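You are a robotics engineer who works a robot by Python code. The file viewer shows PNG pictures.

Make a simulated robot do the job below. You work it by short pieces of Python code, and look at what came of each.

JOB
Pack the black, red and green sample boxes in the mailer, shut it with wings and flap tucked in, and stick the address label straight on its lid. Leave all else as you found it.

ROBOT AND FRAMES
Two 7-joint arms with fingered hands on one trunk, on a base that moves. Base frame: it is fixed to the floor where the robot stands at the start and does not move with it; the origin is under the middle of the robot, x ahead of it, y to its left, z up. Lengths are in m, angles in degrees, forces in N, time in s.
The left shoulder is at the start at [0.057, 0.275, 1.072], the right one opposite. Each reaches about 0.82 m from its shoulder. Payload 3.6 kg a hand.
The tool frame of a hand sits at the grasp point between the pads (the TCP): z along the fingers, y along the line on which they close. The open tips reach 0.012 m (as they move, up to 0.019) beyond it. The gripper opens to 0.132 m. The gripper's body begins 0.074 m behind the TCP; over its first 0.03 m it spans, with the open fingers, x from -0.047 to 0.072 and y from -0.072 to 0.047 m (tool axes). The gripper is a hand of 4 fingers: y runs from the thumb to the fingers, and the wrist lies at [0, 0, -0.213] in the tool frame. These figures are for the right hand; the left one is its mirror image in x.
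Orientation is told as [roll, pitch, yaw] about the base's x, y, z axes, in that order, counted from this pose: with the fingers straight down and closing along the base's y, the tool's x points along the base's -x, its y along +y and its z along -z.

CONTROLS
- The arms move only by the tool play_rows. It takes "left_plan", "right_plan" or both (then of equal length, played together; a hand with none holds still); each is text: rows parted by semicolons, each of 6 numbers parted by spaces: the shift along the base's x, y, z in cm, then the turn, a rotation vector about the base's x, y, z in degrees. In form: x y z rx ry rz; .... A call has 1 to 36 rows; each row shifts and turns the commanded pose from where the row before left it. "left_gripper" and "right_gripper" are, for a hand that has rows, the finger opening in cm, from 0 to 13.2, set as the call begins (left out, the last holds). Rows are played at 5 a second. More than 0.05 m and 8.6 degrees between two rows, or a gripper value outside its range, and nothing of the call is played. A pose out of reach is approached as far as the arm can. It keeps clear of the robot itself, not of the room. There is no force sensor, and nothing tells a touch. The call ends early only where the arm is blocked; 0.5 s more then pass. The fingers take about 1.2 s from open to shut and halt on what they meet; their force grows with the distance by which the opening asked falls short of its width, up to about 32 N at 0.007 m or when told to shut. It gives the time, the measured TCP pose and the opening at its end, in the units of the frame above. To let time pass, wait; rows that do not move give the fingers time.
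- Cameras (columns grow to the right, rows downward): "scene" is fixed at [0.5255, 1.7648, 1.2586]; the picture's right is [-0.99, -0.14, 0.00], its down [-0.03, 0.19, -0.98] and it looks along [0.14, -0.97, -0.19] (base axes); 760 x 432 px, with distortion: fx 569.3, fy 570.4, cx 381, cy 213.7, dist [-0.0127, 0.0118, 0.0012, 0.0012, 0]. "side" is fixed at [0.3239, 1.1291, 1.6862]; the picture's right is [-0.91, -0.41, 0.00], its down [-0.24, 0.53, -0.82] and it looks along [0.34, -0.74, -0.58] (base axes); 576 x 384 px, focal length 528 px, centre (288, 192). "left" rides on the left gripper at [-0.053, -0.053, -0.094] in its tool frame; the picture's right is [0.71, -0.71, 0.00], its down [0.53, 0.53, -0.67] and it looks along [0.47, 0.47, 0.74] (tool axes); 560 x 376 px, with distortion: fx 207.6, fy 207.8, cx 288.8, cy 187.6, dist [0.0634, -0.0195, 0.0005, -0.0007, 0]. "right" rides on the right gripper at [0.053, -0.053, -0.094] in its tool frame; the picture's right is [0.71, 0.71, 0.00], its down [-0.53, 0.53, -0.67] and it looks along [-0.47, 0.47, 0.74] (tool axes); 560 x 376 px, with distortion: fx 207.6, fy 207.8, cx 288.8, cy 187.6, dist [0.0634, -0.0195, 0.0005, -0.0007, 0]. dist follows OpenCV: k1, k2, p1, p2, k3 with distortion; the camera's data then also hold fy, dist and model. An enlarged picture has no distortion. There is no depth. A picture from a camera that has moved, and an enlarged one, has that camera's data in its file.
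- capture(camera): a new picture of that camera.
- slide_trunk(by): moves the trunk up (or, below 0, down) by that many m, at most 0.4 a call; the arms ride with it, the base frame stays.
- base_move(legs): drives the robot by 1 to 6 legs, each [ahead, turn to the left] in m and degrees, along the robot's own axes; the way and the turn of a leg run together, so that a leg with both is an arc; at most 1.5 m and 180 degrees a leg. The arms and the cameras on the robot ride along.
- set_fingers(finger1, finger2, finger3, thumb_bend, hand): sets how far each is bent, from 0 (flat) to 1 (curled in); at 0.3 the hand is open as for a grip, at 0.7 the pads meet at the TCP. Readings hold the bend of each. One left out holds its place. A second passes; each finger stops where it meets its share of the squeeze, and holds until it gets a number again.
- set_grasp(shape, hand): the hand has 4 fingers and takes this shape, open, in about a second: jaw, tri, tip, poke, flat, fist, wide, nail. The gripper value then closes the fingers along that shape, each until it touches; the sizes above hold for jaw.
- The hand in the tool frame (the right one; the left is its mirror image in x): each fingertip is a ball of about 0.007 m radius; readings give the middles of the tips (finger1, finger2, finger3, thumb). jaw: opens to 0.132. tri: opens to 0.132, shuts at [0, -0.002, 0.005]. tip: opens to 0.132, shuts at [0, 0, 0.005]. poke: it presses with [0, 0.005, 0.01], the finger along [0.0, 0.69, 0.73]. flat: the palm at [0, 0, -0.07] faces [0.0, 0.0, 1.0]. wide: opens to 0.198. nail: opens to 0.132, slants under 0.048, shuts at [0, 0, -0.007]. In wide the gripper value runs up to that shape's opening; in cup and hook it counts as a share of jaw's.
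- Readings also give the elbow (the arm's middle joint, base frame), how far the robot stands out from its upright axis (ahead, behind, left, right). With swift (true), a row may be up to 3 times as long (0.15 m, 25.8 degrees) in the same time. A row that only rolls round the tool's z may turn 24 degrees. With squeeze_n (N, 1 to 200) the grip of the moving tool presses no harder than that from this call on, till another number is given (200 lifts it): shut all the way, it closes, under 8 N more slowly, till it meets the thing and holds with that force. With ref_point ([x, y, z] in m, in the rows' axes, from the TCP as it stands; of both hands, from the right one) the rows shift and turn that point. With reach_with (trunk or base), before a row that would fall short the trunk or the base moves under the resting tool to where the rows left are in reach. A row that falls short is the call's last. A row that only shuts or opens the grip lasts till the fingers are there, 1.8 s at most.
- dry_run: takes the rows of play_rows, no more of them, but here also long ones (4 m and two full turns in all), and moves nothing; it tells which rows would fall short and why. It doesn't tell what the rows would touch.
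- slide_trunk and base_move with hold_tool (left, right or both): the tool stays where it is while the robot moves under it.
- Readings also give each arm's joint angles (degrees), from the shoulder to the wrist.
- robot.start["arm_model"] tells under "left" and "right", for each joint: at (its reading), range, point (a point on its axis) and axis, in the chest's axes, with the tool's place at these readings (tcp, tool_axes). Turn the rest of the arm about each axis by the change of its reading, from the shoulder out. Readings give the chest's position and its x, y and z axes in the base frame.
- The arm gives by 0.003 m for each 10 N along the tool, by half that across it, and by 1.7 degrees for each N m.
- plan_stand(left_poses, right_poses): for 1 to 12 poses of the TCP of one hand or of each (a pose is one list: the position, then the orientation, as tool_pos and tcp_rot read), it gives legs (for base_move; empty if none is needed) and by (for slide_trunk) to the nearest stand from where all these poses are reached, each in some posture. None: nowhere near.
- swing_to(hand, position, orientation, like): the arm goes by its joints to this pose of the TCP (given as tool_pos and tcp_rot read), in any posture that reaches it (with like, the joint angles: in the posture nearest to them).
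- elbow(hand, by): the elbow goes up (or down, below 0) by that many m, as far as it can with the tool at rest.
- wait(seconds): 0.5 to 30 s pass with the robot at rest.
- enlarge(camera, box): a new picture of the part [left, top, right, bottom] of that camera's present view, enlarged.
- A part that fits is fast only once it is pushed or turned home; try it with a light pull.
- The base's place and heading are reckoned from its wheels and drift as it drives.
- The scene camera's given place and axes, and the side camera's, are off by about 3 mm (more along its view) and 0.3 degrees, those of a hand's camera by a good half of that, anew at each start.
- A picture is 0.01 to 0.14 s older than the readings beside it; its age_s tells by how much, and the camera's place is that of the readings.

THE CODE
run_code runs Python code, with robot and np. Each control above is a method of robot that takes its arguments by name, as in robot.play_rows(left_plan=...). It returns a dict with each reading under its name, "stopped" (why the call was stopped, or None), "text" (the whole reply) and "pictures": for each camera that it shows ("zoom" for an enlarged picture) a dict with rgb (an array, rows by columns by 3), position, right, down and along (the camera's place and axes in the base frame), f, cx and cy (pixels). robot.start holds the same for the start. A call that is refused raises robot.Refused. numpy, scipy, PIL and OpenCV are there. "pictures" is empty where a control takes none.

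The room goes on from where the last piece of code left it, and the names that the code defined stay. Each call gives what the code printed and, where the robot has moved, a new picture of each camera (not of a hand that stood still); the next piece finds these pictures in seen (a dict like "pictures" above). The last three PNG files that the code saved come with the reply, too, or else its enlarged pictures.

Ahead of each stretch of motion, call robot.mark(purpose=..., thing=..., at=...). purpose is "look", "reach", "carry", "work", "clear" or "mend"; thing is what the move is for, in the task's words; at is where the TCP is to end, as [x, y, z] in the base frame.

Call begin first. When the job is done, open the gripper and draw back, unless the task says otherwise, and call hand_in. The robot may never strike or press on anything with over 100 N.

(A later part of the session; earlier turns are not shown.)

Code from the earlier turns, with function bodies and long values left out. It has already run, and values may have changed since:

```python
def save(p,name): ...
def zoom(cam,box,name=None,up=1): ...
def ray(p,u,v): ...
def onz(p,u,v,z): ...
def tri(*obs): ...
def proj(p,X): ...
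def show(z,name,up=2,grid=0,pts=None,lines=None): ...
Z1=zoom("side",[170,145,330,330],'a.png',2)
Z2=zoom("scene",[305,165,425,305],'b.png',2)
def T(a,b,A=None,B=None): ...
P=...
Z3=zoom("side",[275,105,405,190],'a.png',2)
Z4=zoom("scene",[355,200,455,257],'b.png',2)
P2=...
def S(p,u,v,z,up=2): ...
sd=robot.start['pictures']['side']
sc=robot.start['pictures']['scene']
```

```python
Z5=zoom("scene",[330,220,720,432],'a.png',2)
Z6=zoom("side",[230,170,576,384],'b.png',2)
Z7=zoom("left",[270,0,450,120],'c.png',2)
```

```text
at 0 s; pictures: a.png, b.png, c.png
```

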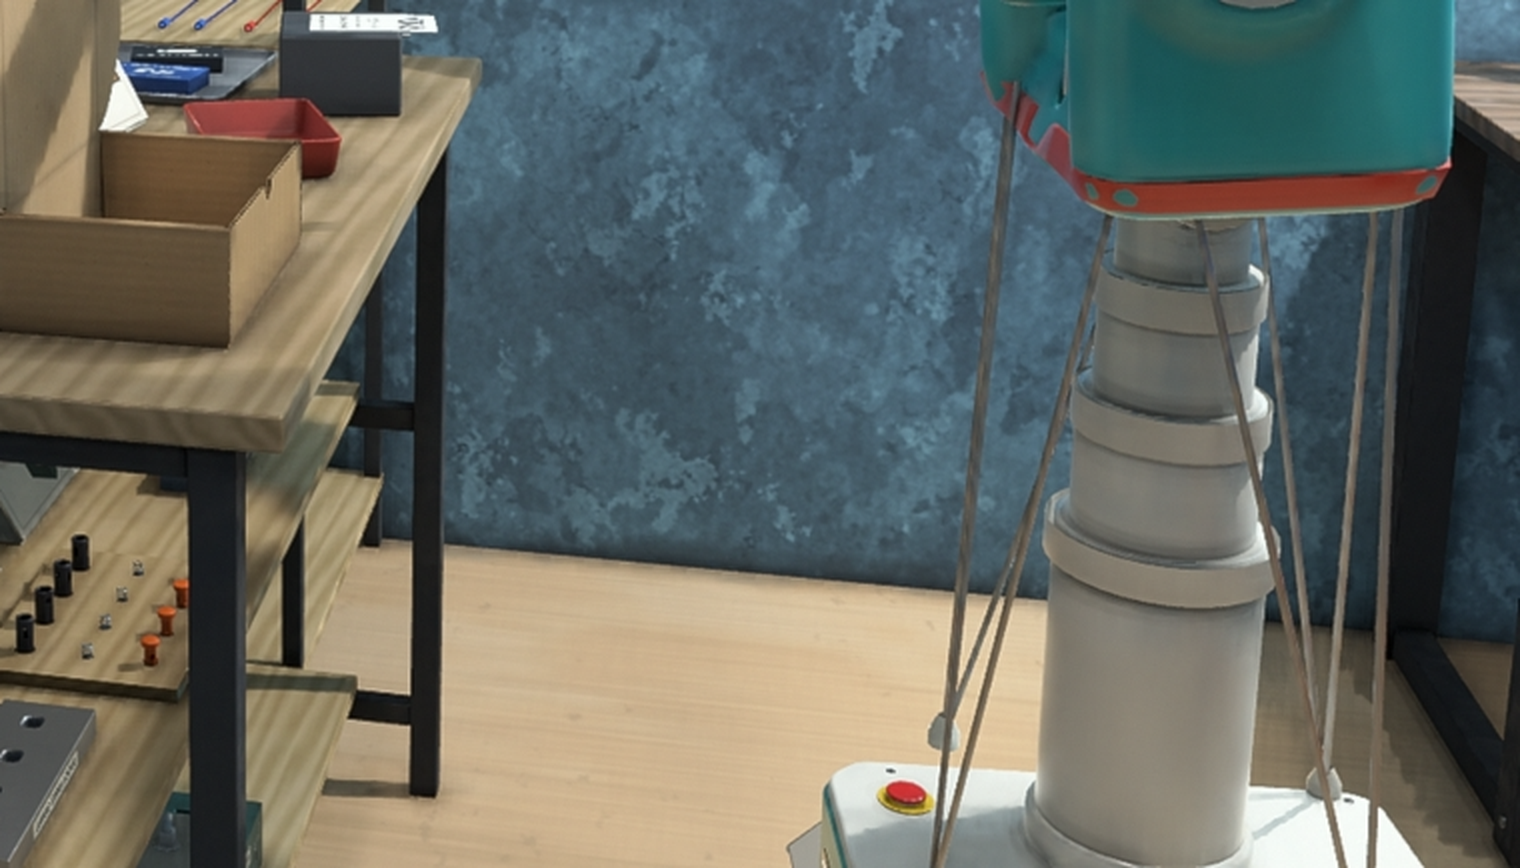

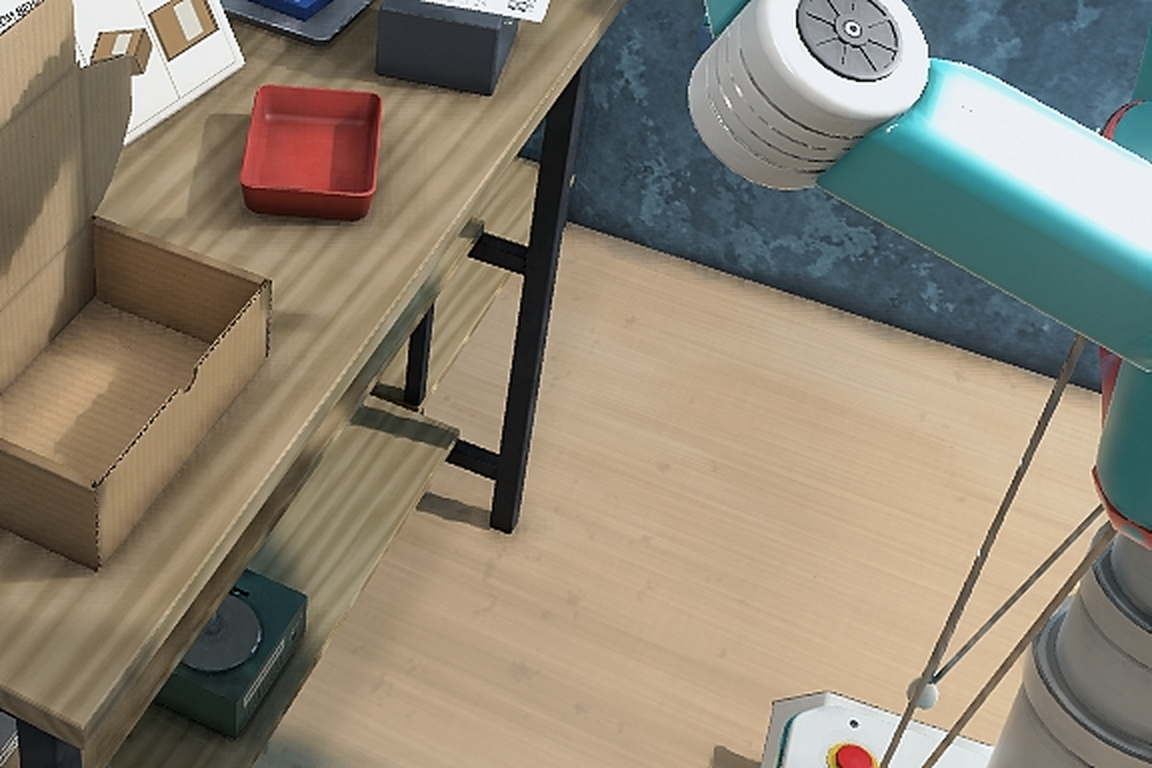

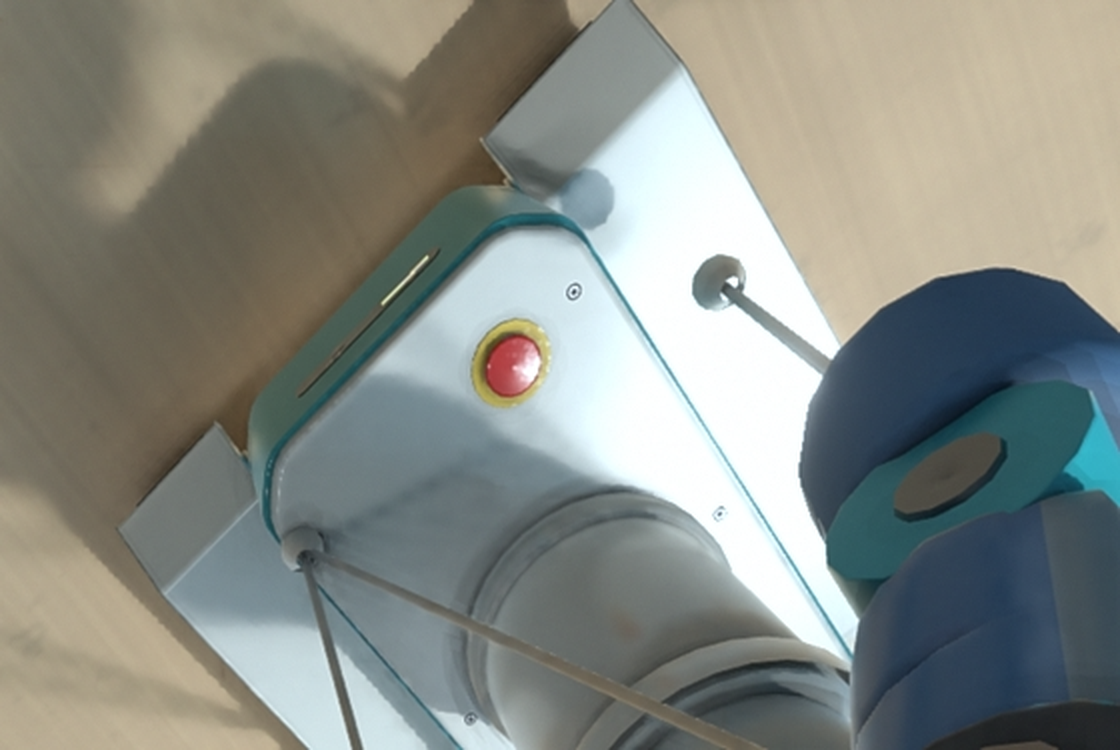

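```python
print('leg FR foot',S(Z5,424,797,0),S(Z6,503,532,0))
print('low shelf corner',T((458,430),(356,680),Z6,Z5))
print('mid shelf corner',T((483,225),(358,385),Z6,Z5))
print('tab FL',T((82,728),(285,420),Z6,Z5))
print('tab FR',S(Z5,480,62,0.796))
print('estop',T((853,760),(905,792),Z6,Z5))
print('fender R front',T((772,703),(788,848),Z6,Z5), T((772,703),(632,0),Z6,Z7))
for z in (0.1,0.15):
  print([S(Z7,*uv,z) for uv in [(632,0),(482,140),(218,424),(118,530)]])
print('chest front', S(Z5,982,60,0.97), [ (lambda o,d:o+d*(0-o[1])/d[1])(*ray(Z5,u/2,v/2)) for u,v in [(982,60),(1010,110)]])
print([ (lambda o,d:o+d*(0.18-o[1])/d[1])(*ray(Z5,u/2,v/2)) for u,v in [(1072,150),(1110,215),(1450,160)]])
print(robot.plan_stand(right_poses=[[0.851,-0.352,0.805,0,0,0],[0.985,-0.365,0.805,0,0,0],[1.0,-0.27,0.805,0,0,0],[0.75,0.28,0.81,0,0,0],[0.75,0.40,0.81,0,0,0]]))
print(robot.plan_stand(right_poses=[[0.851,-0.352,0.805,0,0,0],[0.985,-0.365,0.805,0,0,0],[1.0,-0.27,0.805,0,0,0]]))
```

```text
leg FR foot [ 0.5957 -0.4036  0.    ] [ 0.596  -0.4062  0.    ]
low shelf corner (array([ 0.6749, -0.4463,  0.1074]), [0.0025, 0.0025])
mid shelf corner (array([ 0.6742, -0.4348,  0.4447]), [0.0002, 0.0002])
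tab FL (array([0.6499, 0.5684, 0.7936]), [0.0023, 0.0023])
tab FR [ 0.5558 -0.4192  0.796 ]
estop (array([ 0.1754, -0.045 ,  0.2472]), [0.0013, 0.0013])
fender R front (array([ 0.2473, -0.212 ,  0.0876]), [0.0022, 0.0022]) (array([ 0.2415, -0.2238,  0.0785]), [0.0078, 0.0078])
[array([ 0.2384, -0.2219,  0.1   ]), array([ 0.2462, -0.1182,  0.1   ]), array([0.2445, 0.1118, 0.1   ]), array([0.2445, 0.2142, 0.1   ])]
[array([ 0.2491, -0.2121,  0.15  ]), array([ 0.2566, -0.1132,  0.15  ]), array([0.2549, 0.1061, 0.15  ]), array([0.2549, 0.2038, 0.15  ])]
chest front [0.2335 0.3516 0.97  ] [array([0.1604, 0.    , 0.8978]), array([0.1368, 0.    , 0.8585])]
[array([0.1328, 0.18  , 0.8719]), array([0.1038, 0.18  , 0.8257]), array([-0.1158,  0.18  ,  0.8738])]
{'stopped': None, 'text': 'legs: [[0.0, 11.3], [0.3824, 0.0], [0.0, 48.7]]\nby: 0.0', 'legs': [[0.0, 11.3], [0.3824, 0.0], [0.0, 48.7]], 'by': 0.0, 'pictures': {}}
{'stopped': None, 'text': 'legs: [[0.375, 0.0], [0.0, 15.0]]\nby: -0.1', 'legs': [[0.375, 0.0], [0.0, 15.0]], 'by': -0.1, 'pictures': {}}
at 0 s; pictures: scene, side
```

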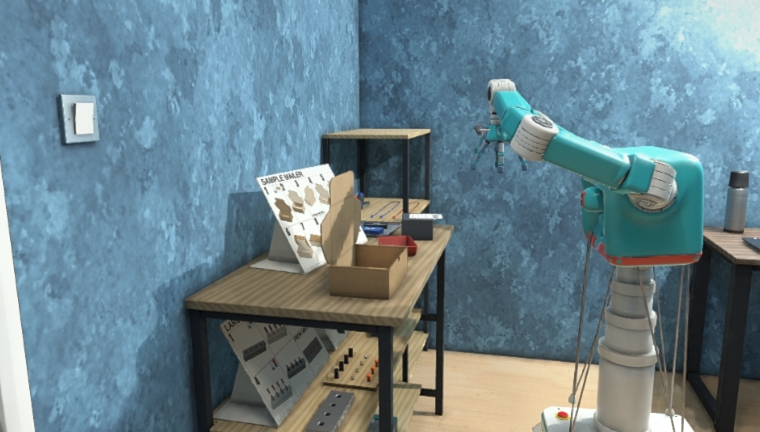

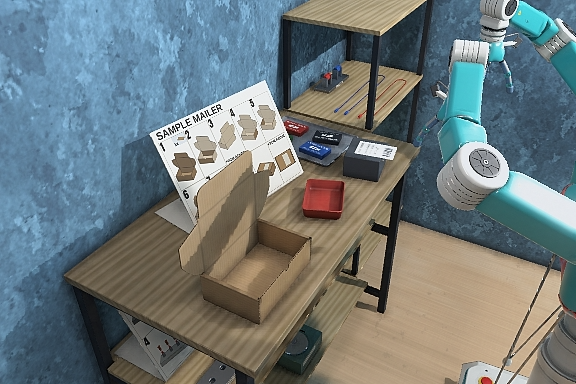

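```python
from scipy.spatial.transform import Rotation as Rot
from scipy.optimize import least_squares
AM=robot.start['arm_model']
R0=np.diag([-1.,1,-1])
def Rrpy(r): return Rot.from_euler('xyz',r,degrees=True).as_matrix()@R0
def rpyR(R): return Rot.from_matrix(R@R0.T).as_euler('xyz',degrees=True)
def Rz(a): return Rot.from_euler('z',a,degrees=True).as_matrix()
def Rax(ax,a):
    ax=np.array(ax,float); ax/=np.linalg.norm(ax); K=np.array([[0,-ax[2],ax[1]],[ax[2],0,-ax[0]],[-ax[1],ax[0],0]]); a=np.radians(a)
    return np.eye(3)+np.sin(a)*K+(1-np.cos(a))*K@K
def fk_chest(h,q):
    m=AM[h]; R=np.eye(3); t=np.zeros(3); pts=[]; axs=[]
    for i in range(7):
        p=np.array(m['point'][i]); pts.append(R@p+t); axs.append(R@np.array(m['axis'][i]))
        Ri=Rax(m['axis'][i],q[i]-m['at'][i]); t=t+R@(p-Ri@p); R=R@Ri
    return R@np.array(m['tcp'])+t, R@np.array(m['tool_axes']).T, np.array(pts), np.array(axs)
st=robot.start
C0=np.array(st['chest axes']).T; c0=np.array(st['chest position'])
for h in('left','right'):
    p,R,pts,_=fk_chest(h,st[h+'_joint angles']); print(C0@p+c0, rpyR(C0@R), (C0@pts.T).T+c0)
    p,R,pts,_=fk_chest(h,st[h+'_joint angles']); print(C0.T@p+c0)
print(robot.plan_stand(right_poses=[[0.851,-0.352,0.812,0,0,-81],[0.985,-0.365,0.812,0,0,-98],[1.0,-0.27,0.812,0,0,-90],[0.755,0.31,0.81,0,0,-5],[0.755,0.31,0.93,0,0,-5]])['text'])
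```

```text
[0.4171 0.0454 1.0834] [ 0.0014  0.0107 -0.0317] [[0.0379 0.2159 1.0469]
 [0.0586 0.276  1.0711]
 [0.1456 0.2923 1.1017]
 [0.3502 0.303  1.1826]
 [0.3899 0.2256 1.2249]
 [0.4171 0.0453 1.2963]
 [0.417  0.0453 1.2413]]
[0.4064 0.0454 1.1455]
[ 0.4011 -0.2979  1.1051] [-0.0243 -0.0185 -0.0019] [[ 0.0379 -0.2132  1.0469]
 [ 0.0592 -0.274   1.0688]
 [ 0.1093 -0.3472  1.0988]
 [ 0.2437 -0.4999  1.1833]
 [ 0.3069 -0.4479  1.2347]
 [ 0.401  -0.2978  1.318 ]
 [ 0.401  -0.2978  1.263 ]]
[ 0.3872 -0.2979  1.1645]
legs: [[0.375, 0.0], [0.0, 60.0]]
by: 0.0
at 0 s; pictures: scene, side
```

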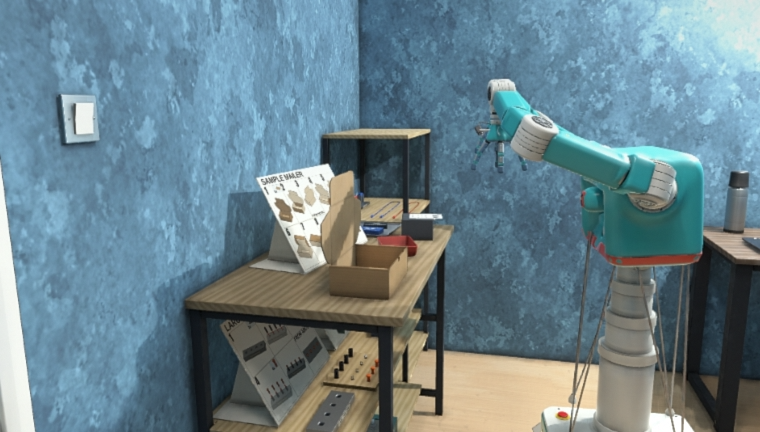

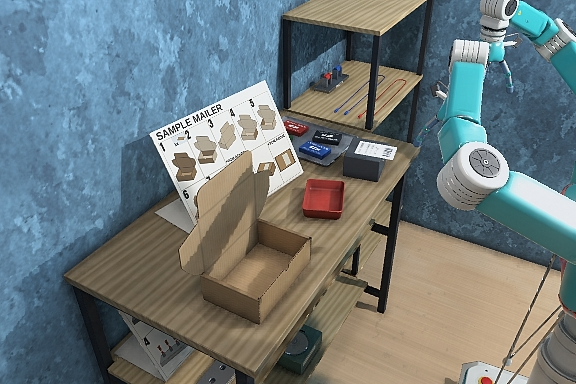

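```python
def chest_of(bx,by,hd,dz=0):
    return Rz(hd)@C0, Rz(hd)@np.array([0.0187,0,1.047+dz])+np.array([bx,by,0])
def ik(h,p,R,ch,q0=None,tries=1,wm=0.02,seed=0):
    C,c=ch; pc=C.T@(np.array(p)-c); Rc=C.T@R
    rg=np.array(AM[h]['range']); mid=rg.mean(1); half=(rg[:,1]-rg[:,0])/2
    rng=np.random.default_rng(seed); best=None
    def res(q):
        pp,RR,pts,ax=fk_chest(h,q)
        mg=np.minimum(q-rg[:,0],rg[:,1]-q)
        return np.r_[(pp-pc)*100, Rot.from_matrix(RR@Rc.T).as_rotvec()*20, wm*np.maximum(0,25-mg)*0.3]
    for t in range(tries):
        s=np.array(q0,float) if (q0 is not None and t==0) else mid+half*rng.uniform(-.7,.7,7)
        s=np.clip(s,rg[:,0]+.01,rg[:,1]-.01)
        r=least_squares(res,s,bounds=(rg[:,0],rg[:,1]),max_nfev=60)
        e=np.linalg.norm(r.fun[:6]); mg=np.minimum(r.x-rg[:,0],rg[:,1]-r.x).min()
        if best is None or r.cost<best[0]-1e-6: best=(r.cost,r.x,e,mg)
    return best[1],best[2],best[3]
def elbow_w(h,q,ch): return ch[0]@fk_chest(h,q)[2][3]+ch[1]
tg=[([0.985,-0.365,0.812],-98),([1.0,-0.27,0.812],-90),([0.851,-0.352,0.812],-81),([0.755,0.31,0.812],-5),([0.755,0.31,0.93],-5)]
qs=st['right_joint angles']
for bx,by,hd in [(0.36,0.1,10),(0.36,0.15,20),(0.36,0.1,30),(0.36,0.15,30),(0.36,0.1,45),(0.36,0.05,45),(0.38,0.2,15),(0.34,0.12,38)]:
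    ch=chest_of(bx,by,hd); print(bx,by,hd)
    for p,y in tg:
        q,e,mg=ik('right',p,Rz(y)@R0,ch,qs); print('   ',np.round(q),round(e,2),round(mg,1),elbow_w('right',q,ch))
```

```text
0.36 0.1 10
    [ 100.   62. -147.   46.  -23.   66.  172.] 1.64 0.0 [ 0.7344 -0.3116  1.1273]
    [ 104.   54. -147.   51.  -22.   64.  172.] 2.4 0.0 [ 0.7514 -0.2701  1.1376]
    [ 117.   89. -147.   89.  -51.   56.  172.] 3.21 0.0 [ 0.6309 -0.4029  1.1797]
    [ 130.  -10. -129.   57.  -20.   56.  163.] 0.0 9.4 [0.6489 0.0779 1.1615]
    [ 141.   -4. -128.   56.  -12.   68.  159.] 0.0 13.2 [0.6267 0.0636 1.2241]
0.36 0.15 20
    [ 101.   84. -147.   55.  -34.   62.  172.] 0.66 0.0 [ 0.7383 -0.2898  1.1424]
    [ 105.   78. -147.   61.  -33.   61.  172.] 2.04 0.0 [ 0.7585 -0.2589  1.1535]
    [-28. 137. -27.  96. -24.  39. 155.] 0.0 10.1 [ 0.6609 -0.2867  1.2332]
    [ 139.    2. -141.   88.   -7.   38.  158.] 0.0 5.9 [0.66   0.1349 1.2349]
    [ 148.   13. -136.   87.  -10.   52.  160.] 0.0 11.3 [0.6454 0.0897 1.2954]
0.36 0.1 30
    [ 104.  100. -147.   63.  -39.   64.  172.] 3.01 0.0 [ 0.7542 -0.3327  1.1454]
    [ 107.   92. -147.   68.  -38.   62.  172.] 4.38 0.0 [ 0.7803 -0.3017  1.1544]
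    [-11. 140. -53. 110. -19.  30. 152.] 0.0 7.4 [ 0.6949 -0.2887  1.2603]
    [ 138.    4. -146.   88.   -3.   37.  160.] 0.0 1.4 [0.6707 0.1304 1.2357]
    [ 148.   14. -141.   87.   -8.   52.  163.] 0.0 6.4 [0.6612 0.0833 1.2965]
0.36 0.15 30
    [ 104.  103. -147.   61.  -43.   63.  172.] 1.06 0.0 [ 0.7426 -0.2935  1.1432]
    [ 107.   97. -147.   67.  -42.   62.  172.] 2.8 0.0 [ 0.7658 -0.2689  1.1519]
    [  1. 134. -65. 103. -25.  36. 150.] 0.0 13.0 [ 0.6784 -0.2726  1.2433]
    [ 141.    9. -147.  100.   -4.   30.  158.] 0.0 0.0 [0.6763 0.1597 1.2594]
    [ 151.   21. -142.   99.  -10.   46.  163.] 0.0 4.9 [0.6641 0.1004 1.3205]
0.36 0.1 45
    [-22. 128. -63.  80.   6.  45. 149.] 0.0 18.8 [ 0.8085 -0.2248  1.2065]
    [-30. 137. -48.  91.   4.  39. 153.] 0.0 10.2 [ 0.8166 -0.178   1.2291]
    [ -3. 140. -90. 112.  16.  29. 111.] 0.0 7.5 [ 0.7618 -0.2155  1.264 ]
    [ 135.   25. -147.  105.  -19.   31.  172.] 1.53 0.0 [0.7422 0.1498 1.2622]
    [ 150.   30. -147.  105.  -15.   45.  172.] 0.52 0.0 [0.7082 0.095  1.3284]
0.36 0.05 45
    [-28. 134. -56.  89.   9.  41. 151.] 0.0 12.6 [ 0.8138 -0.243   1.2239]
    [-35. 143. -42.  96.   8.  37. 156.] 0.0 4.2 [ 0.8207 -0.1934  1.2388]
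    [ 11. 143. -90. 120. -15.  24. 143.] 0.0 4.0 [ 0.7305 -0.2785  1.2775]
    [ 134.   17. -147.   94.  -14.   35.  172.] 0.6 0.0 [0.7196 0.1275 1.2458]
    [ 148.   23. -147.   94.  -10.   49.  171.] 0.0 0.0 [0.692  0.082  1.3097]
0.38 0.2 15
    [  90.   83. -128.   48.  -44.   67.  172.] 0.01 0.2 [ 0.728  -0.2694  1.1173]
    [ 105.   75. -147.   61.  -35.   59.  172.] 0.66 0.0 [ 0.7499 -0.2309  1.154 ]
    [-34. 133. -17.  89. -30.  44. 155.] 0.0 14.4 [ 0.6446 -0.2758  1.213 ]
    [ 144.    3. -140.   96.   -6.   32.  154.] 0.0 7.5 [0.6609 0.1581 1.2526]
    [ 152.   15. -134.   96.  -11.   48.  158.] 0.0 13.5 [0.6448 0.1036 1.3133]
0.34 0.12 38
    [-47. 127. -29.  67.  -2.  52. 158.] 0.0 14.2 [ 0.7738 -0.2408  1.1791]
    [-47. 137. -25.  78.  -2.  46. 160.] 0.0 9.5 [ 0.7864 -0.1908  1.2034]
    [ 13. 136. -83. 105. -23.  34. 148.] 0.0 11.3 [ 0.6878 -0.27    1.2494]
    [ 136.   19. -147.  101.  -17.   31.  170.] 0.0 0.0 [0.7023 0.1463 1.2577]
    [ 150.   25. -147.  100.  -12.   47.  166.] 0.0 0.4 [0.6731 0.0965 1.3203]
at 0 s; pictures: none, as the robot has not moved
```

```python
qs=np.array([90,50,-60,70,-50,90,40.])
for bx,by,hd in [(0.36,0.1,10),(0.36,0.15,20),(0.36,0.1,30),(0.36,0.15,30),(0.36,0.1,45),(0.38,0.2,15),(0.34,0.12,38)]:
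  for dz in (0,0.1):
    ch=chest_of(bx,by,hd,dz); print(bx,by,hd,dz)
    for p,y in tg:
        q,e,mg=ik('right',p,Rz(90)@R0,ch,qs); print('   ',np.round(q),round(e,2),round(mg,1),elbow_w('right',q,ch))
```

```text
0.36 0.1 10 0
    [ 77.  73. -83.  56. -76.  78.   7.] 0.0 36.7 [ 0.7002 -0.3708  1.0762]
    [ 83.  67. -88.  61. -76.  77.  20.] 0.0 38.0 [ 0.7248 -0.3384  1.083 ]
    [ 54.  97. -62. 100. -82.  74.  26.] 0.0 41.5 [ 0.5894 -0.4486  1.1025]
    [106.  -1. -90.  57. -75.  76.  87.] 0.0 21.6 [0.7137 0.0302 1.0866]
    [120.   3. -90.  56. -60.  82.  84.] 0.0 26.2 [0.6978 0.0272 1.1669]
0.36 0.1 10 0.1
    [ 68.  65. -84.  47. -75.  69.   3.] 0.0 45.3 [ 0.7129 -0.3528  1.1227]
    [ 70.  59. -81.  54. -82.  70.  17.] 0.0 44.7 [ 0.7314 -0.3244  1.1181]
    [ 50.  89. -72.  95. -88.  61.  27.] 0.0 49.3 [ 0.6122 -0.4414  1.1619]
    [ 92.  -8. -90.  49. -87.  73.  85.] 0.0 14.8 [0.7007 0.0381 1.1081]
    [108.  -0. -90.  58. -72.  77.  87.] 0.0 22.5 [0.713  0.0294 1.2003]
0.36 0.15 20 0
    [ 62.  92. -77.  60. -70.  75.  -1.] 0.0 40.1 [ 0.7047 -0.335   1.0905]
    [ 66.  88. -76.  71. -77.  76.  16.] 0.0 39.1 [ 0.7222 -0.3201  1.0887]
    [ 46. 117. -75. 100. -67.  58.  10.] 0.0 29.7 [ 0.6    -0.3711  1.1677]
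    [ 92.  22. -78.  89. -91.  84. 105.] 0.0 30.6 [0.8014 0.0257 1.0536]
    [112.  27. -84.  88. -71.  83. 101.] 0.0 32.1 [0.785  0.0233 1.169 ]
0.36 0.15 20 0.1
    [ 53.  83. -78.  52. -68.  65.  -4.] 0.0 50.4 [ 0.7226 -0.3215  1.1389]
    [ 56.  80. -76.  64. -78.  66.  14.] 0.0 49.4 [ 0.7364 -0.3075  1.1385]
    [ 42. 106. -82.  95. -72.  46.  13.] 0.0 40.7 [ 0.6376 -0.3717  1.2195]
    [  81.   17.  -83.   83. -102.   79.  103.] 0.0 36.3 [0.7898 0.0295 1.0872]
    [ 94.  22. -78.  89. -89.  85. 105.] 0.0 29.8 [0.8018 0.0253 1.1667]
0.36 0.1 30 0
    [ 49. 109. -77.  77. -62.  65.   5.] 0.0 37.9 [ 0.7179 -0.3647  1.1364]
    [ 54. 104. -73.  86. -72.  68.  23.] 0.0 43.3 [ 0.7402 -0.3524  1.1224]
    [ 51. 130. -90. 112. -65.  49.  13.] 0.0 16.6 [ 0.6256 -0.3784  1.2046]
    [ 90.  26. -78.  89. -91.  84. 111.] 0.0 30.6 [0.8289 0.0316 1.0538]
    [108.  31. -81.  88. -73.  85. 108.] 0.0 29.6 [0.8166 0.0275 1.1577]
0.36 0.1 30 0.1
    [ 43.  99. -82.  72. -60.  53.   4.] 0.0 48.0 [ 0.7463 -0.3549  1.1882]
    [ 47.  95. -77.  81. -74.  57.  23.] 0.0 52.4 [ 0.764  -0.3403  1.177 ]
    [ 32. 117. -85. 107. -68.  32.  17.] 0.0 30.1 [ 0.6872 -0.3735  1.2625]
    [  80.   21.  -81.   83. -102.   79.  108.] 0.0 36.1 [0.817  0.034  1.0864]
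    [ 93.  27. -78.  89. -89.  85. 111.] 0.0 30.0 [0.8293 0.0313 1.1677]
0.36 0.15 30 0
    [ 47. 108. -80.  67. -56.  65.  -6.] 0.0 38.8 [ 0.7203 -0.3149  1.1306]
    [ 52. 106. -74.  80. -68.  67.  14.] 0.0 41.3 [ 0.7317 -0.3078  1.1267]
    [ 43. 130. -90. 103. -55.  46.  -1.] 0.0 16.6 [ 0.6313 -0.3228  1.211 ]
    [ 86.  34. -76. 101. -94.  86. 114.] 0.0 28.8 [0.8472 0.0364 1.046 ]
    [105.  40. -79. 100. -74.  86. 112.] 0.0 29.1 [0.8358 0.0323 1.1555]
0.36 0.15 30 0.1
    [ 41.  98. -85.  61. -52.  54.  -9.] 0.0 49.4 [ 0.7474 -0.3052  1.1789]
    [ 46.  96. -80.  74. -67.  55.  12.] 0.0 50.7 [ 0.7575 -0.2961  1.1807]
    [ 29. 117. -89.  99. -53.  31.  -1.] 0.0 30.2 [ 0.6865 -0.3244  1.2614]
    [  77.   30.  -82.   96. -104.   79.  113.] 0.0 36.0 [0.8369 0.0393 1.0867]
    [ 88.  35. -75. 102. -91.  87. 115.] 0.0 27.9 [0.8477 0.0362 1.158 ]
0.36 0.1 45 0
    [ 23. 125. -90.  81. -24.  47. -21.] 0.0 21.9 [ 0.7744 -0.2713  1.1999]
    [ 45. 125. -90.  93. -52.  51.   9.] 0.0 21.6 [ 0.7645 -0.2846  1.1925]
    [ -3. 140. -90. 112.  15.  29. -59.] 0.0 7.5 [ 0.7611 -0.2162  1.2641]
    [ 85.  47. -77. 108. -92.  83. 124.] 0.0 31.6 [0.8907 0.0566 1.0589]
    [102.  52. -79. 107. -75.  86. 121.] 0.0 28.8 [0.88   0.0491 1.1544]
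0.36 0.1 45 0.1
    [ 26. 112. -98.  76. -21.  38. -24.] 0.0 35.2 [ 0.8082 -0.2759  1.236 ]
    [ 31. 113. -89.  88. -48.  37.   7.] 0.0 34.2 [ 0.8096 -0.2713  1.2429]
    [  5. 123. -94. 107.  11.  16. -56.] 0.0 23.8 [ 0.7864 -0.2649  1.2932]
    [  75.   41.  -82.  103. -104.   77.  123.] 0.0 38.0 [0.8821 0.06   1.0966]
    [ 87.  47. -77. 109. -90.  84. 124.] 0.0 30.7 [0.8909 0.056  1.1714]
0.38 0.2 15 0
    [ 65.  85. -78.  49. -71.  78.  -9.] 0.0 37.1 [ 0.7093 -0.2934  1.076 ]
    [ 68.  84. -77.  64. -77.  77.   9.] 0.0 37.8 [ 0.7168 -0.2864  1.0821]
    [ 49. 113. -75.  93. -67.  62.   4.] 0.0 34.1 [ 0.591  -0.3413  1.1516]
    [ 91.  23. -78.  98. -93.  85. 107.] 0.0 29.9 [0.8116 0.0273 1.051 ]
    [109.  29. -79.  97. -74.  85. 104.] 0.0 30.0 [0.7988 0.0243 1.1597]
0.38 0.2 15 0.1
    [ 56.  76. -79.  39. -68.  68. -14.] 0.0 37.2 [ 0.7269 -0.2753  1.1204]
    [ 59.  76. -76.  58. -78.  67.   7.] 0.0 47.7 [ 0.7304 -0.2731  1.1302]
    [ 44. 103. -82.  88. -70.  49.   4.] 0.0 44.3 [ 0.6251 -0.3413  1.2054]
    [  81.   19.  -84.   92. -103.   79.  105.] 0.0 36.2 [0.8012 0.0311 1.0873]
    [ 93.  24. -77.  98. -90.  85. 107.] 0.0 29.6 [0.812  0.0271 1.166 ]
0.34 0.12 38 0
    [ 43. 115. -89.  71. -45.  59.  -9.] 0.0 31.6 [ 0.7341 -0.3036  1.1553]
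    [ 45. 114. -78.  82. -59.  61.  12.] 0.0 33.2 [ 0.742  -0.2984  1.1529]
    [ 26. 135. -90. 105. -36.  37. -14.] 0.0 11.6 [ 0.6697 -0.2891  1.2416]
    [ 85.  41. -76. 102. -93.  85. 116.] 0.0 30.1 [0.8535 0.0391 1.0519]
    [102.  46. -77. 101. -76.  88. 114.] 0.0 27.1 [0.8443 0.0346 1.1461]
0.34 0.12 38 0.1
    [ 31. 104. -86.  65. -39.  48. -13.] 0.0 43.3 [ 0.7646 -0.2963  1.1994]
    [ 40. 103. -83.  77. -58.  49.  11.] 0.0 43.9 [ 0.7729 -0.2873  1.2034]
    [ 26. 120. -96. 101. -38.  25. -12.] 0.0 26.6 [ 0.717  -0.3053  1.2771]
    [  76.   36.  -81.   96. -103.   78.  114.] 0.0 37.3 [0.8441 0.043  1.0927]
    [ 87.  42. -76. 102. -90.  86. 116.] 0.0 29.3 [0.8538 0.0388 1.1645]
at 0 s; pictures: none, as the robot has not moved
```

```python
from scipy.interpolate import PchipInterpolator, CubicSpline
from scipy.spatial.transform import Slerp
LAST={'r':st}
CMD={}
def sync(r,hands=('left','right')):
    for h in hands: CMD[h]=(np.array(r[h+'_tool_pos'],float),Rrpy(r[h+'_tcp_rot']))
sync(st)
def dense(h,wps,start=None,smooth=True):
    p0,Rs=start or CMD[h]
    Ps=[p0]+[np.array(w[0],float) for w in wps]; Rl=[Rs]
    for w in wps: Rl.append(Rl[-1] if (len(w)<2 or w[1] is None) else w[1])
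    Ps=np.array(Ps); RR=Rot.from_matrix(np.array(Rl))
    d=[max(np.linalg.norm(Ps[i+1]-Ps[i]),(RR[i+1]*RR[i].inv()).magnitude()*0.33,1e-6) for i in range(len(wps))]
    s=np.r_[0,np.cumsum(d)]
    fP=PchipInterpolator(s,Ps) if (smooth and len(s)>2) else (lambda t:np.stack([np.interp(t,s,Ps[:,k]) for k in range(3)],-1))
    return s[-1],fP,Slerp(s,RR)
def sample(h,wps,n=None,step=0.035,start=None,smooth=True,ease=True):
    L,fP,fR=dense(h,wps,start,smooth)
    if n is None: n=max(2,int(np.ceil(L/step*(1.25 if ease else 1))))
    t=np.linspace(0,1,n+1)[1:]
    if ease: t=0.5*t+0.5*(3*t*t-2*t**3)
    ss=np.clip(t*L,0,L)
    return list(zip(fP(ss),fR(ss).as_matrix()))
def rows_of(h,poses,start=None):
    p,R=start or CMD[h]; out=[]
    for q,Q in poses:
        rv=np.degrees(Rot.from_matrix(Q@R.T).as_rotvec())
        out.append(' '.join('%.3f'%v for v in np.r_[(q-p)*100,rv])); p,R=q,Q
    return '; '.join(out)
def brief(r,hands=('left','right')):
    print('stopped:',r['stopped'],'t',r.get('clock'),'base',r.get('robot x, y, heading'),'chest',r.get('chest position'))
    for h in hands:
        print(' ',h,r[h+'_tool_pos'],r[h+'_tcp_rot'],'gap',r[h+'_finger_gap'],'q',r[h+'_joint angles'],'elb',r[h+'_elbow'],'err mm',np.round((np.array(r[h+'_tool_pos'])-CMD[h][0])*1000,1))
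def play(left=None,right=None,lg=None,rg=None,dry=False,quiet=False,**kw):
    a={}
    n=max(len(x) for x in (left,right) if x)
    for h,x in (('left',left),('right',right)):
        if x:
            x=list(x)+[x[-1]]*(n-len(x)); a[h+'_plan']=rows_of(h,x)
    if dry:
        r=robot.dry_run(**a); print(r['text']); return r
    if lg is not None: a['left_gripper']=lg
    if rg is not None: a['right_gripper']=rg
    r=robot.play_rows(**a,**kw); LAST['r']=r
    hs=[h for h,x in (('left',left),('right',right)) if x]
    for h,x in (('left',left),('right',right)):
        if x: CMD[h]=x[-1]
    if not quiet or r['stopped']: brief(r,hs)
    if r['stopped']: print(r['text']); sync(r,hs)
    return r
pl=sample('left',[([0.37,0.30,1.05],Rz(25)@R0),([0.22,0.52,0.97],Rz(45)@R0)])
print(len(pl)); play(left=pl,dry=True)
def drive_end(x,y,h,legs):
    for d,t in legs:
        c=d if abs(t)<1e-6 else d*np.sin(np.radians(t)/2)/(np.radians(t)/2)
        x+=c*np.cos(np.radians(h+t/2)); y+=c*np.sin(np.radians(h+t/2)); h+=t
    return x,y,h
print(drive_end(0,0.0014,0,[[0.2,34],[0.2,-26]]))
ch=chest_of(0.373,0.13,8)
for p,y in [([0.985,-0.365,0.812],-8),([1.0,-0.27,0.812],-8),([0.851,-0.352,0.812],9),([0.752,0.31,0.812],85),([0.752,0.31,0.93],85)]:
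    q,e,mg=ik('right',p,Rz(y)@R0,ch,qs); print('   ',np.round(q),round(e,2),round(mg,1),elbow_w('right',q,ch))
```

```text
20
every row is in reach
left fingertips at the last pose, as now bent (base frame): [[0.271, 0.572, 0.966], [0.168, 0.572, 0.966], [0.168, 0.469, 0.966], [0.271, 0.469, 0.966]]
(np.float64(0.37358518862501794), np.float64(0.13008035766864215), 8)
    [ 74.  72. -78.  52. -79.  80. 101.] 0.0 34.6 [ 0.699  -0.3503  1.0673]
    [ 79.  67. -81.  60. -80.  80. 115.] 0.0 35.5 [ 0.7198 -0.3252  1.0723]
    [ 64.  98. -76.  98. -79.  71. 102.] 0.0 44.2 [ 0.5852 -0.4232  1.1147]
    [104.   3. -87.  69. -80.  77.  98.] 0.0 25.8 [0.7376 0.0273 1.0857]
    [121.   8. -89.  68. -61.  79.  93.] 0.0 30.9 [0.7159 0.0254 1.1816]
at 0 s; pictures: scene, side
```

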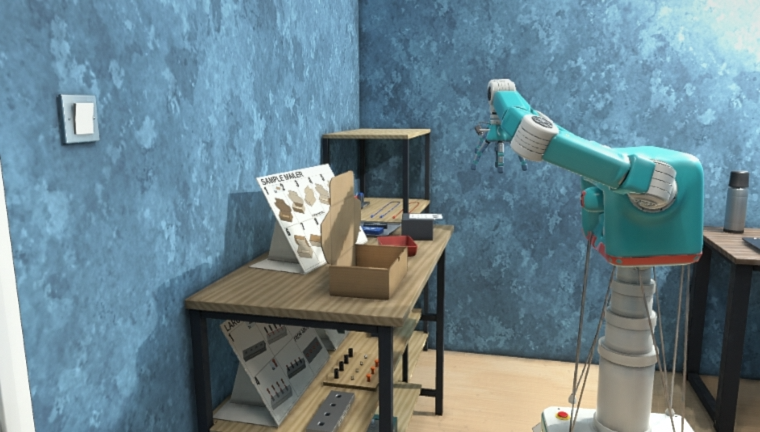

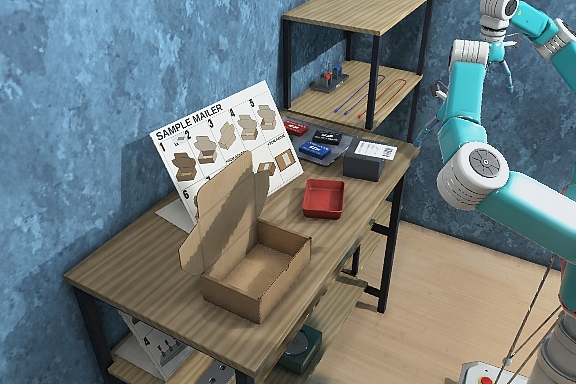

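```python
M1=zoom("side",[170,205,266,269],'a.png',2)
M2=zoom("side",[215,145,311,209],'b.png',2)
M3=zoom("side",[235,215,331,305],'c.png',2)
M4=zoom("scene",[310,168,400,240]); M5=zoom("scene",[310,230,420,302])
```

```text
at 0 s; pictures: a.png, b.png, c.png
```

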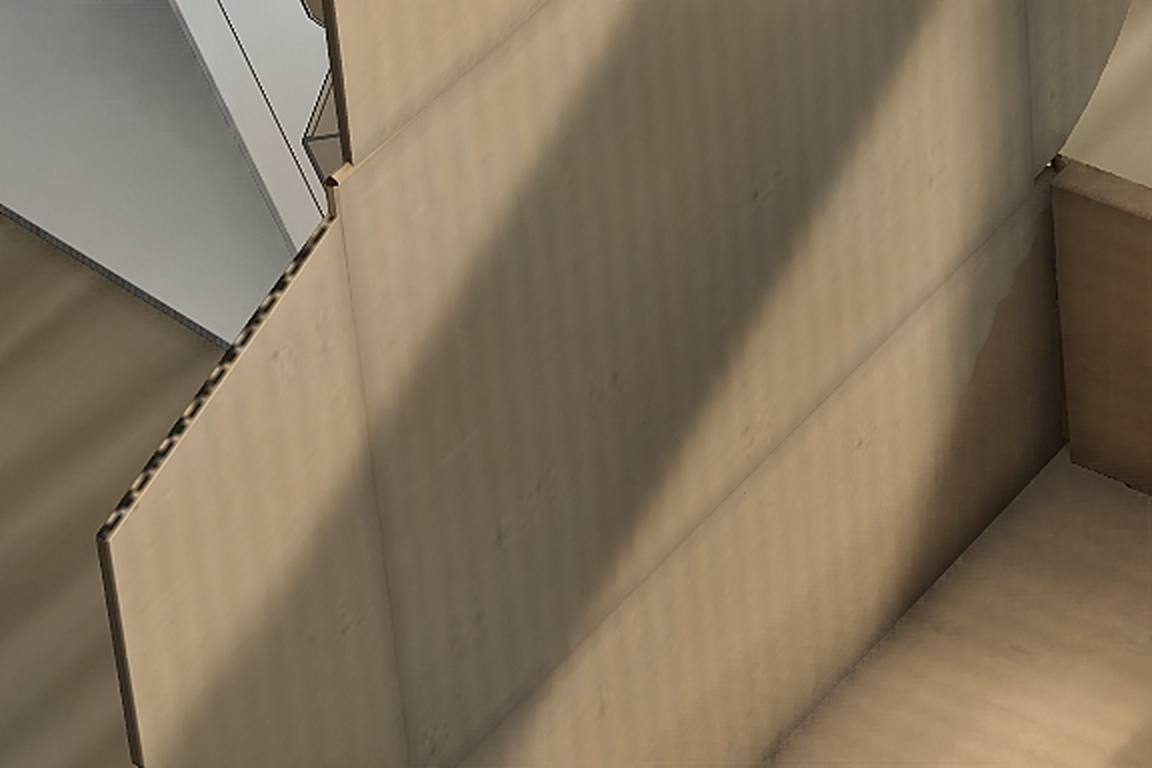

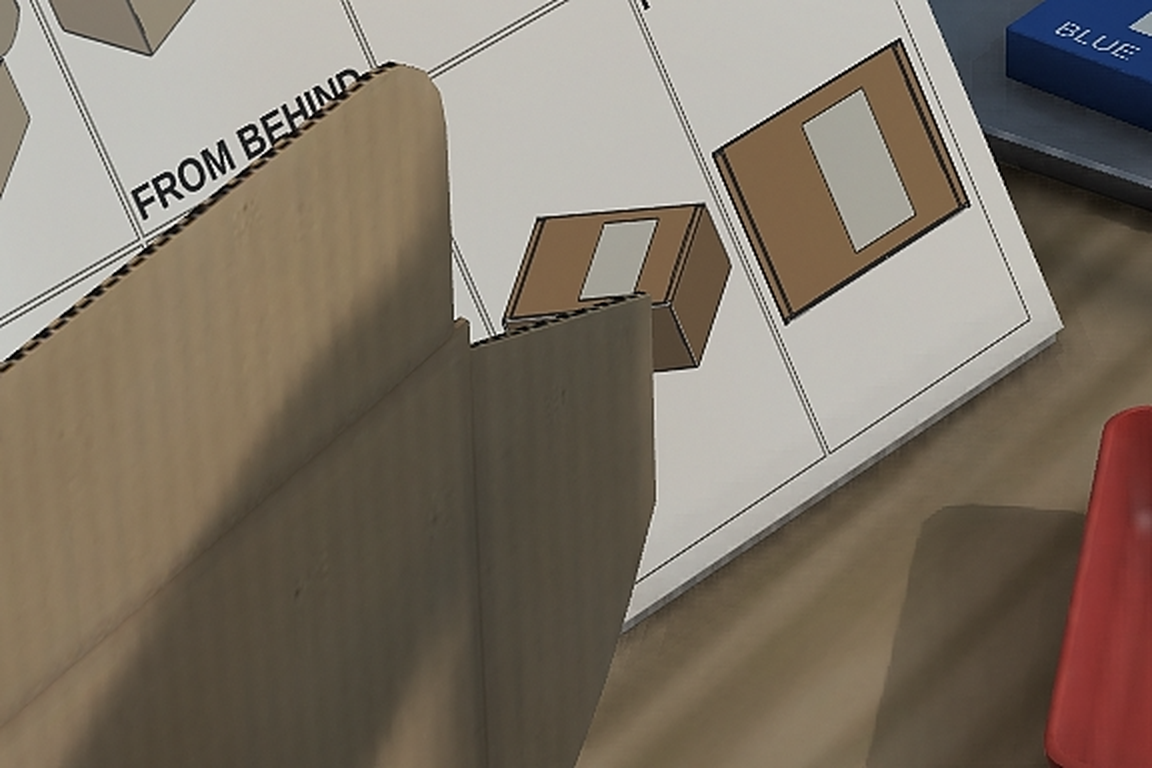

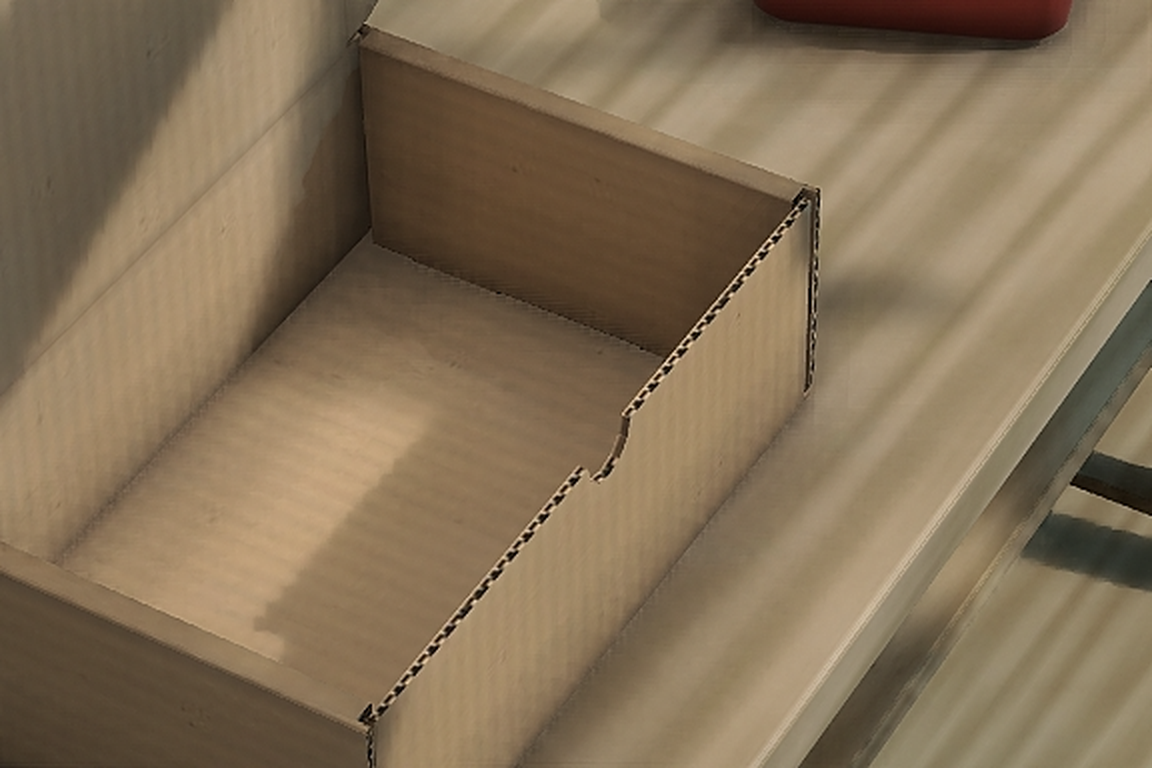

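```python
pl=sample('left',[([0.37,0.30,1.05],Rz(45)@R0),([0.22,0.52,0.98],Rz(90)@R0)])
robot.mark(purpose="clear",thing="left hand out of the way of the mailer's lid",at=[0.22,0.52,0.98])
r=play(left=pl)
if not r['stopped']:
    robot.mark(purpose="reach",thing="sample boxes",at=[0.81,-0.11,1.105])
    r=robot.base_move(legs=[[0.2,34],[0.2,-26]]); LAST['r']=r; sync(r); brief(r); print(r['text'])
```

```text
stopped: None t 5.1 base [0.0002, 0.0014, -0.0] chest [0.0168, 0.0005, 1.0492]
  left [0.2193, 0.5191, 0.9804] [0.1, -0.2, 90.0] gap 0.1317 q [97.6, 136.9, -82.0, 127.5, -67.7, 96.5, 11.8] elb [-0.0642, 0.5544, 1.1501] err mm [-0.7 -0.9  0.4]
stopped: None t 9.1 base [0.3794, 0.1389, 8.1] chest [0.3976, 0.1402, 1.0487]
  left [0.523, 0.6852, 0.9787] [0.0, 0.0, 98.3] gap 0.1317 q [97.4, 136.9, -81.8, 127.4, -67.6, 96.5, 11.8] elb [0.2376, 0.6755, 1.1519] err mm [0. 0. 0.]
  right [0.8204, -0.1003, 1.104] [0.1, 0.1, 8.4] gap 0.1319 q [102.4, 75.8, -55.5, 101.9, -62.6, 115.1, 147.9] elb [0.6953, -0.3215, 1.1814] err mm [0. 0. 0.]
clock: 9.1
left_tool_pos: [0.523, 0.6852, 0.9787]
left_tcp_rot: [0.0, 0.0, 98.3]
left_finger_gap: 0.1317
left_shape: jaw
left_bend: [0.3, 0.3, 0.3, 0.3]
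left_fingertips: [[-0.0733, -0.0001, 0.0049], [-0.0005, 0.0733, 0.0047], [0.0733, 0.0001, 0.005], [-0.0006, -0.0724, 0.0044]]
left_joint angles: [97.4, 136.9, -81.8, 127.4, -67.6, 96.5, 11.8]
left_elbow: [0.2376, 0.6755, 1.1519]
right_tool_pos: [0.8204, -0.1003, 1.104]
right_tcp_rot: [0.1, 0.1, 8.4]
right_finger_gap: 0.1319
right_shape: jaw
right_bend: [0.3, 0.3, 0.3, 0.3]
right_fingertips: [[0.0727, -0.0003, 0.0047], [-0.0001, 0.072, 0.0055], [-0.0716, -0.0001, 0.0055], [-0.0008, -0.073, 0.0052]]
right_joint angles: [102.4, 75.8, -55.5, 101.9, -62.6, 115.1, 147.9]
right_elbow: [0.6953, -0.3215, 1.1814]
trunk travel left (down, up): [-0.326, 0.35]
robot x, y, heading: [0.3794, 0.1389, 8.1]
stands out: [0.481, 0.259, 0.62, 0.57]
chest position: [0.3976, 0.1402, 1.0487]
chest axes: [[0.9863, 0.1451, -0.0781], [-0.1455, 0.9894, 0.0], [0.0773, 0.0114, 0.9969]]
at 9 s; pictures: scene, right, left, side
```

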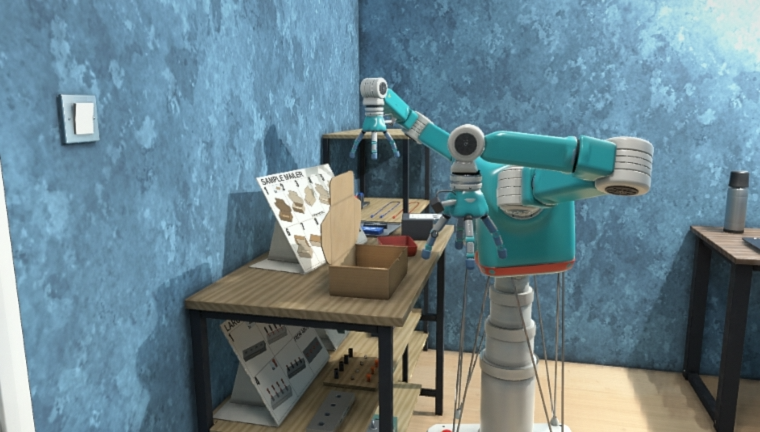

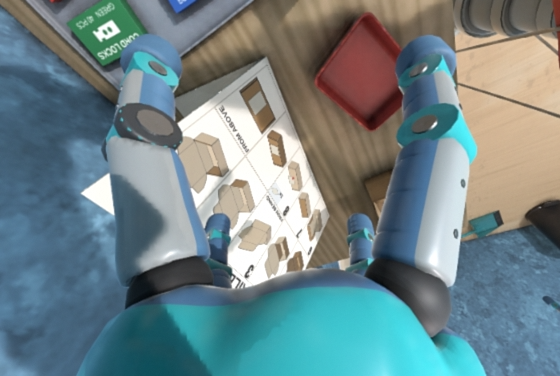

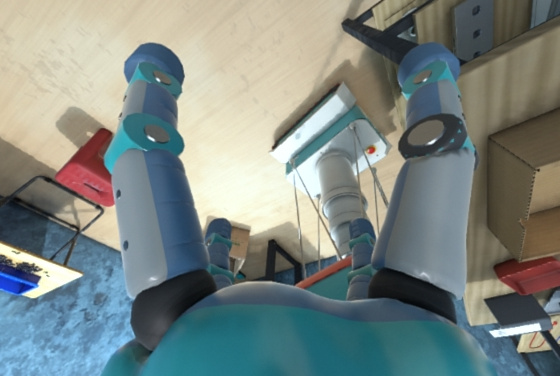

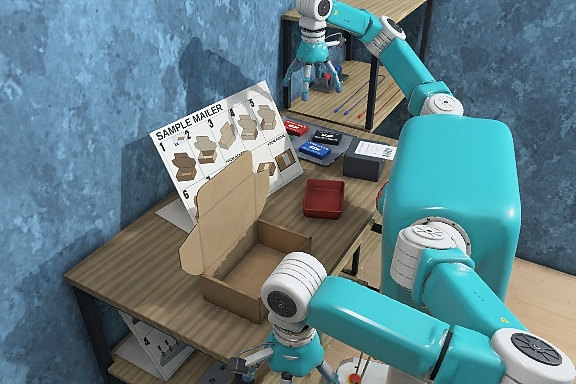

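```python
def tips(r,h):
    return np.array(r[h+'_tool_pos'])+np.array(r[h+'_fingertips'])@Rrpy(r[h+'_tcp_rot']).T
r=LAST['r']; tp=tips(r,'right'); print(tp)
A=zoom("side",[270,50,366,114]); show(A,'a.png',2,pts=tp)
B=zoom("scene",[330,115,420,170]); show(B,'b.png',2,pts=tp)
Cc=zoom("right",[50,0,290,110]); show(Cc,'c.png',2,pts=[[0.8436,-0.1275,0.7985],[0.955,-0.297,0.812]])
```

```text
[[ 0.7485 -0.1112  1.0994]
 [ 0.81   -0.029   1.0986]
 [ 0.8912 -0.0899  1.0984]
 [ 0.8318 -0.1724  1.0987]]
at 9 s; pictures: a.png, b.png, c.png
```

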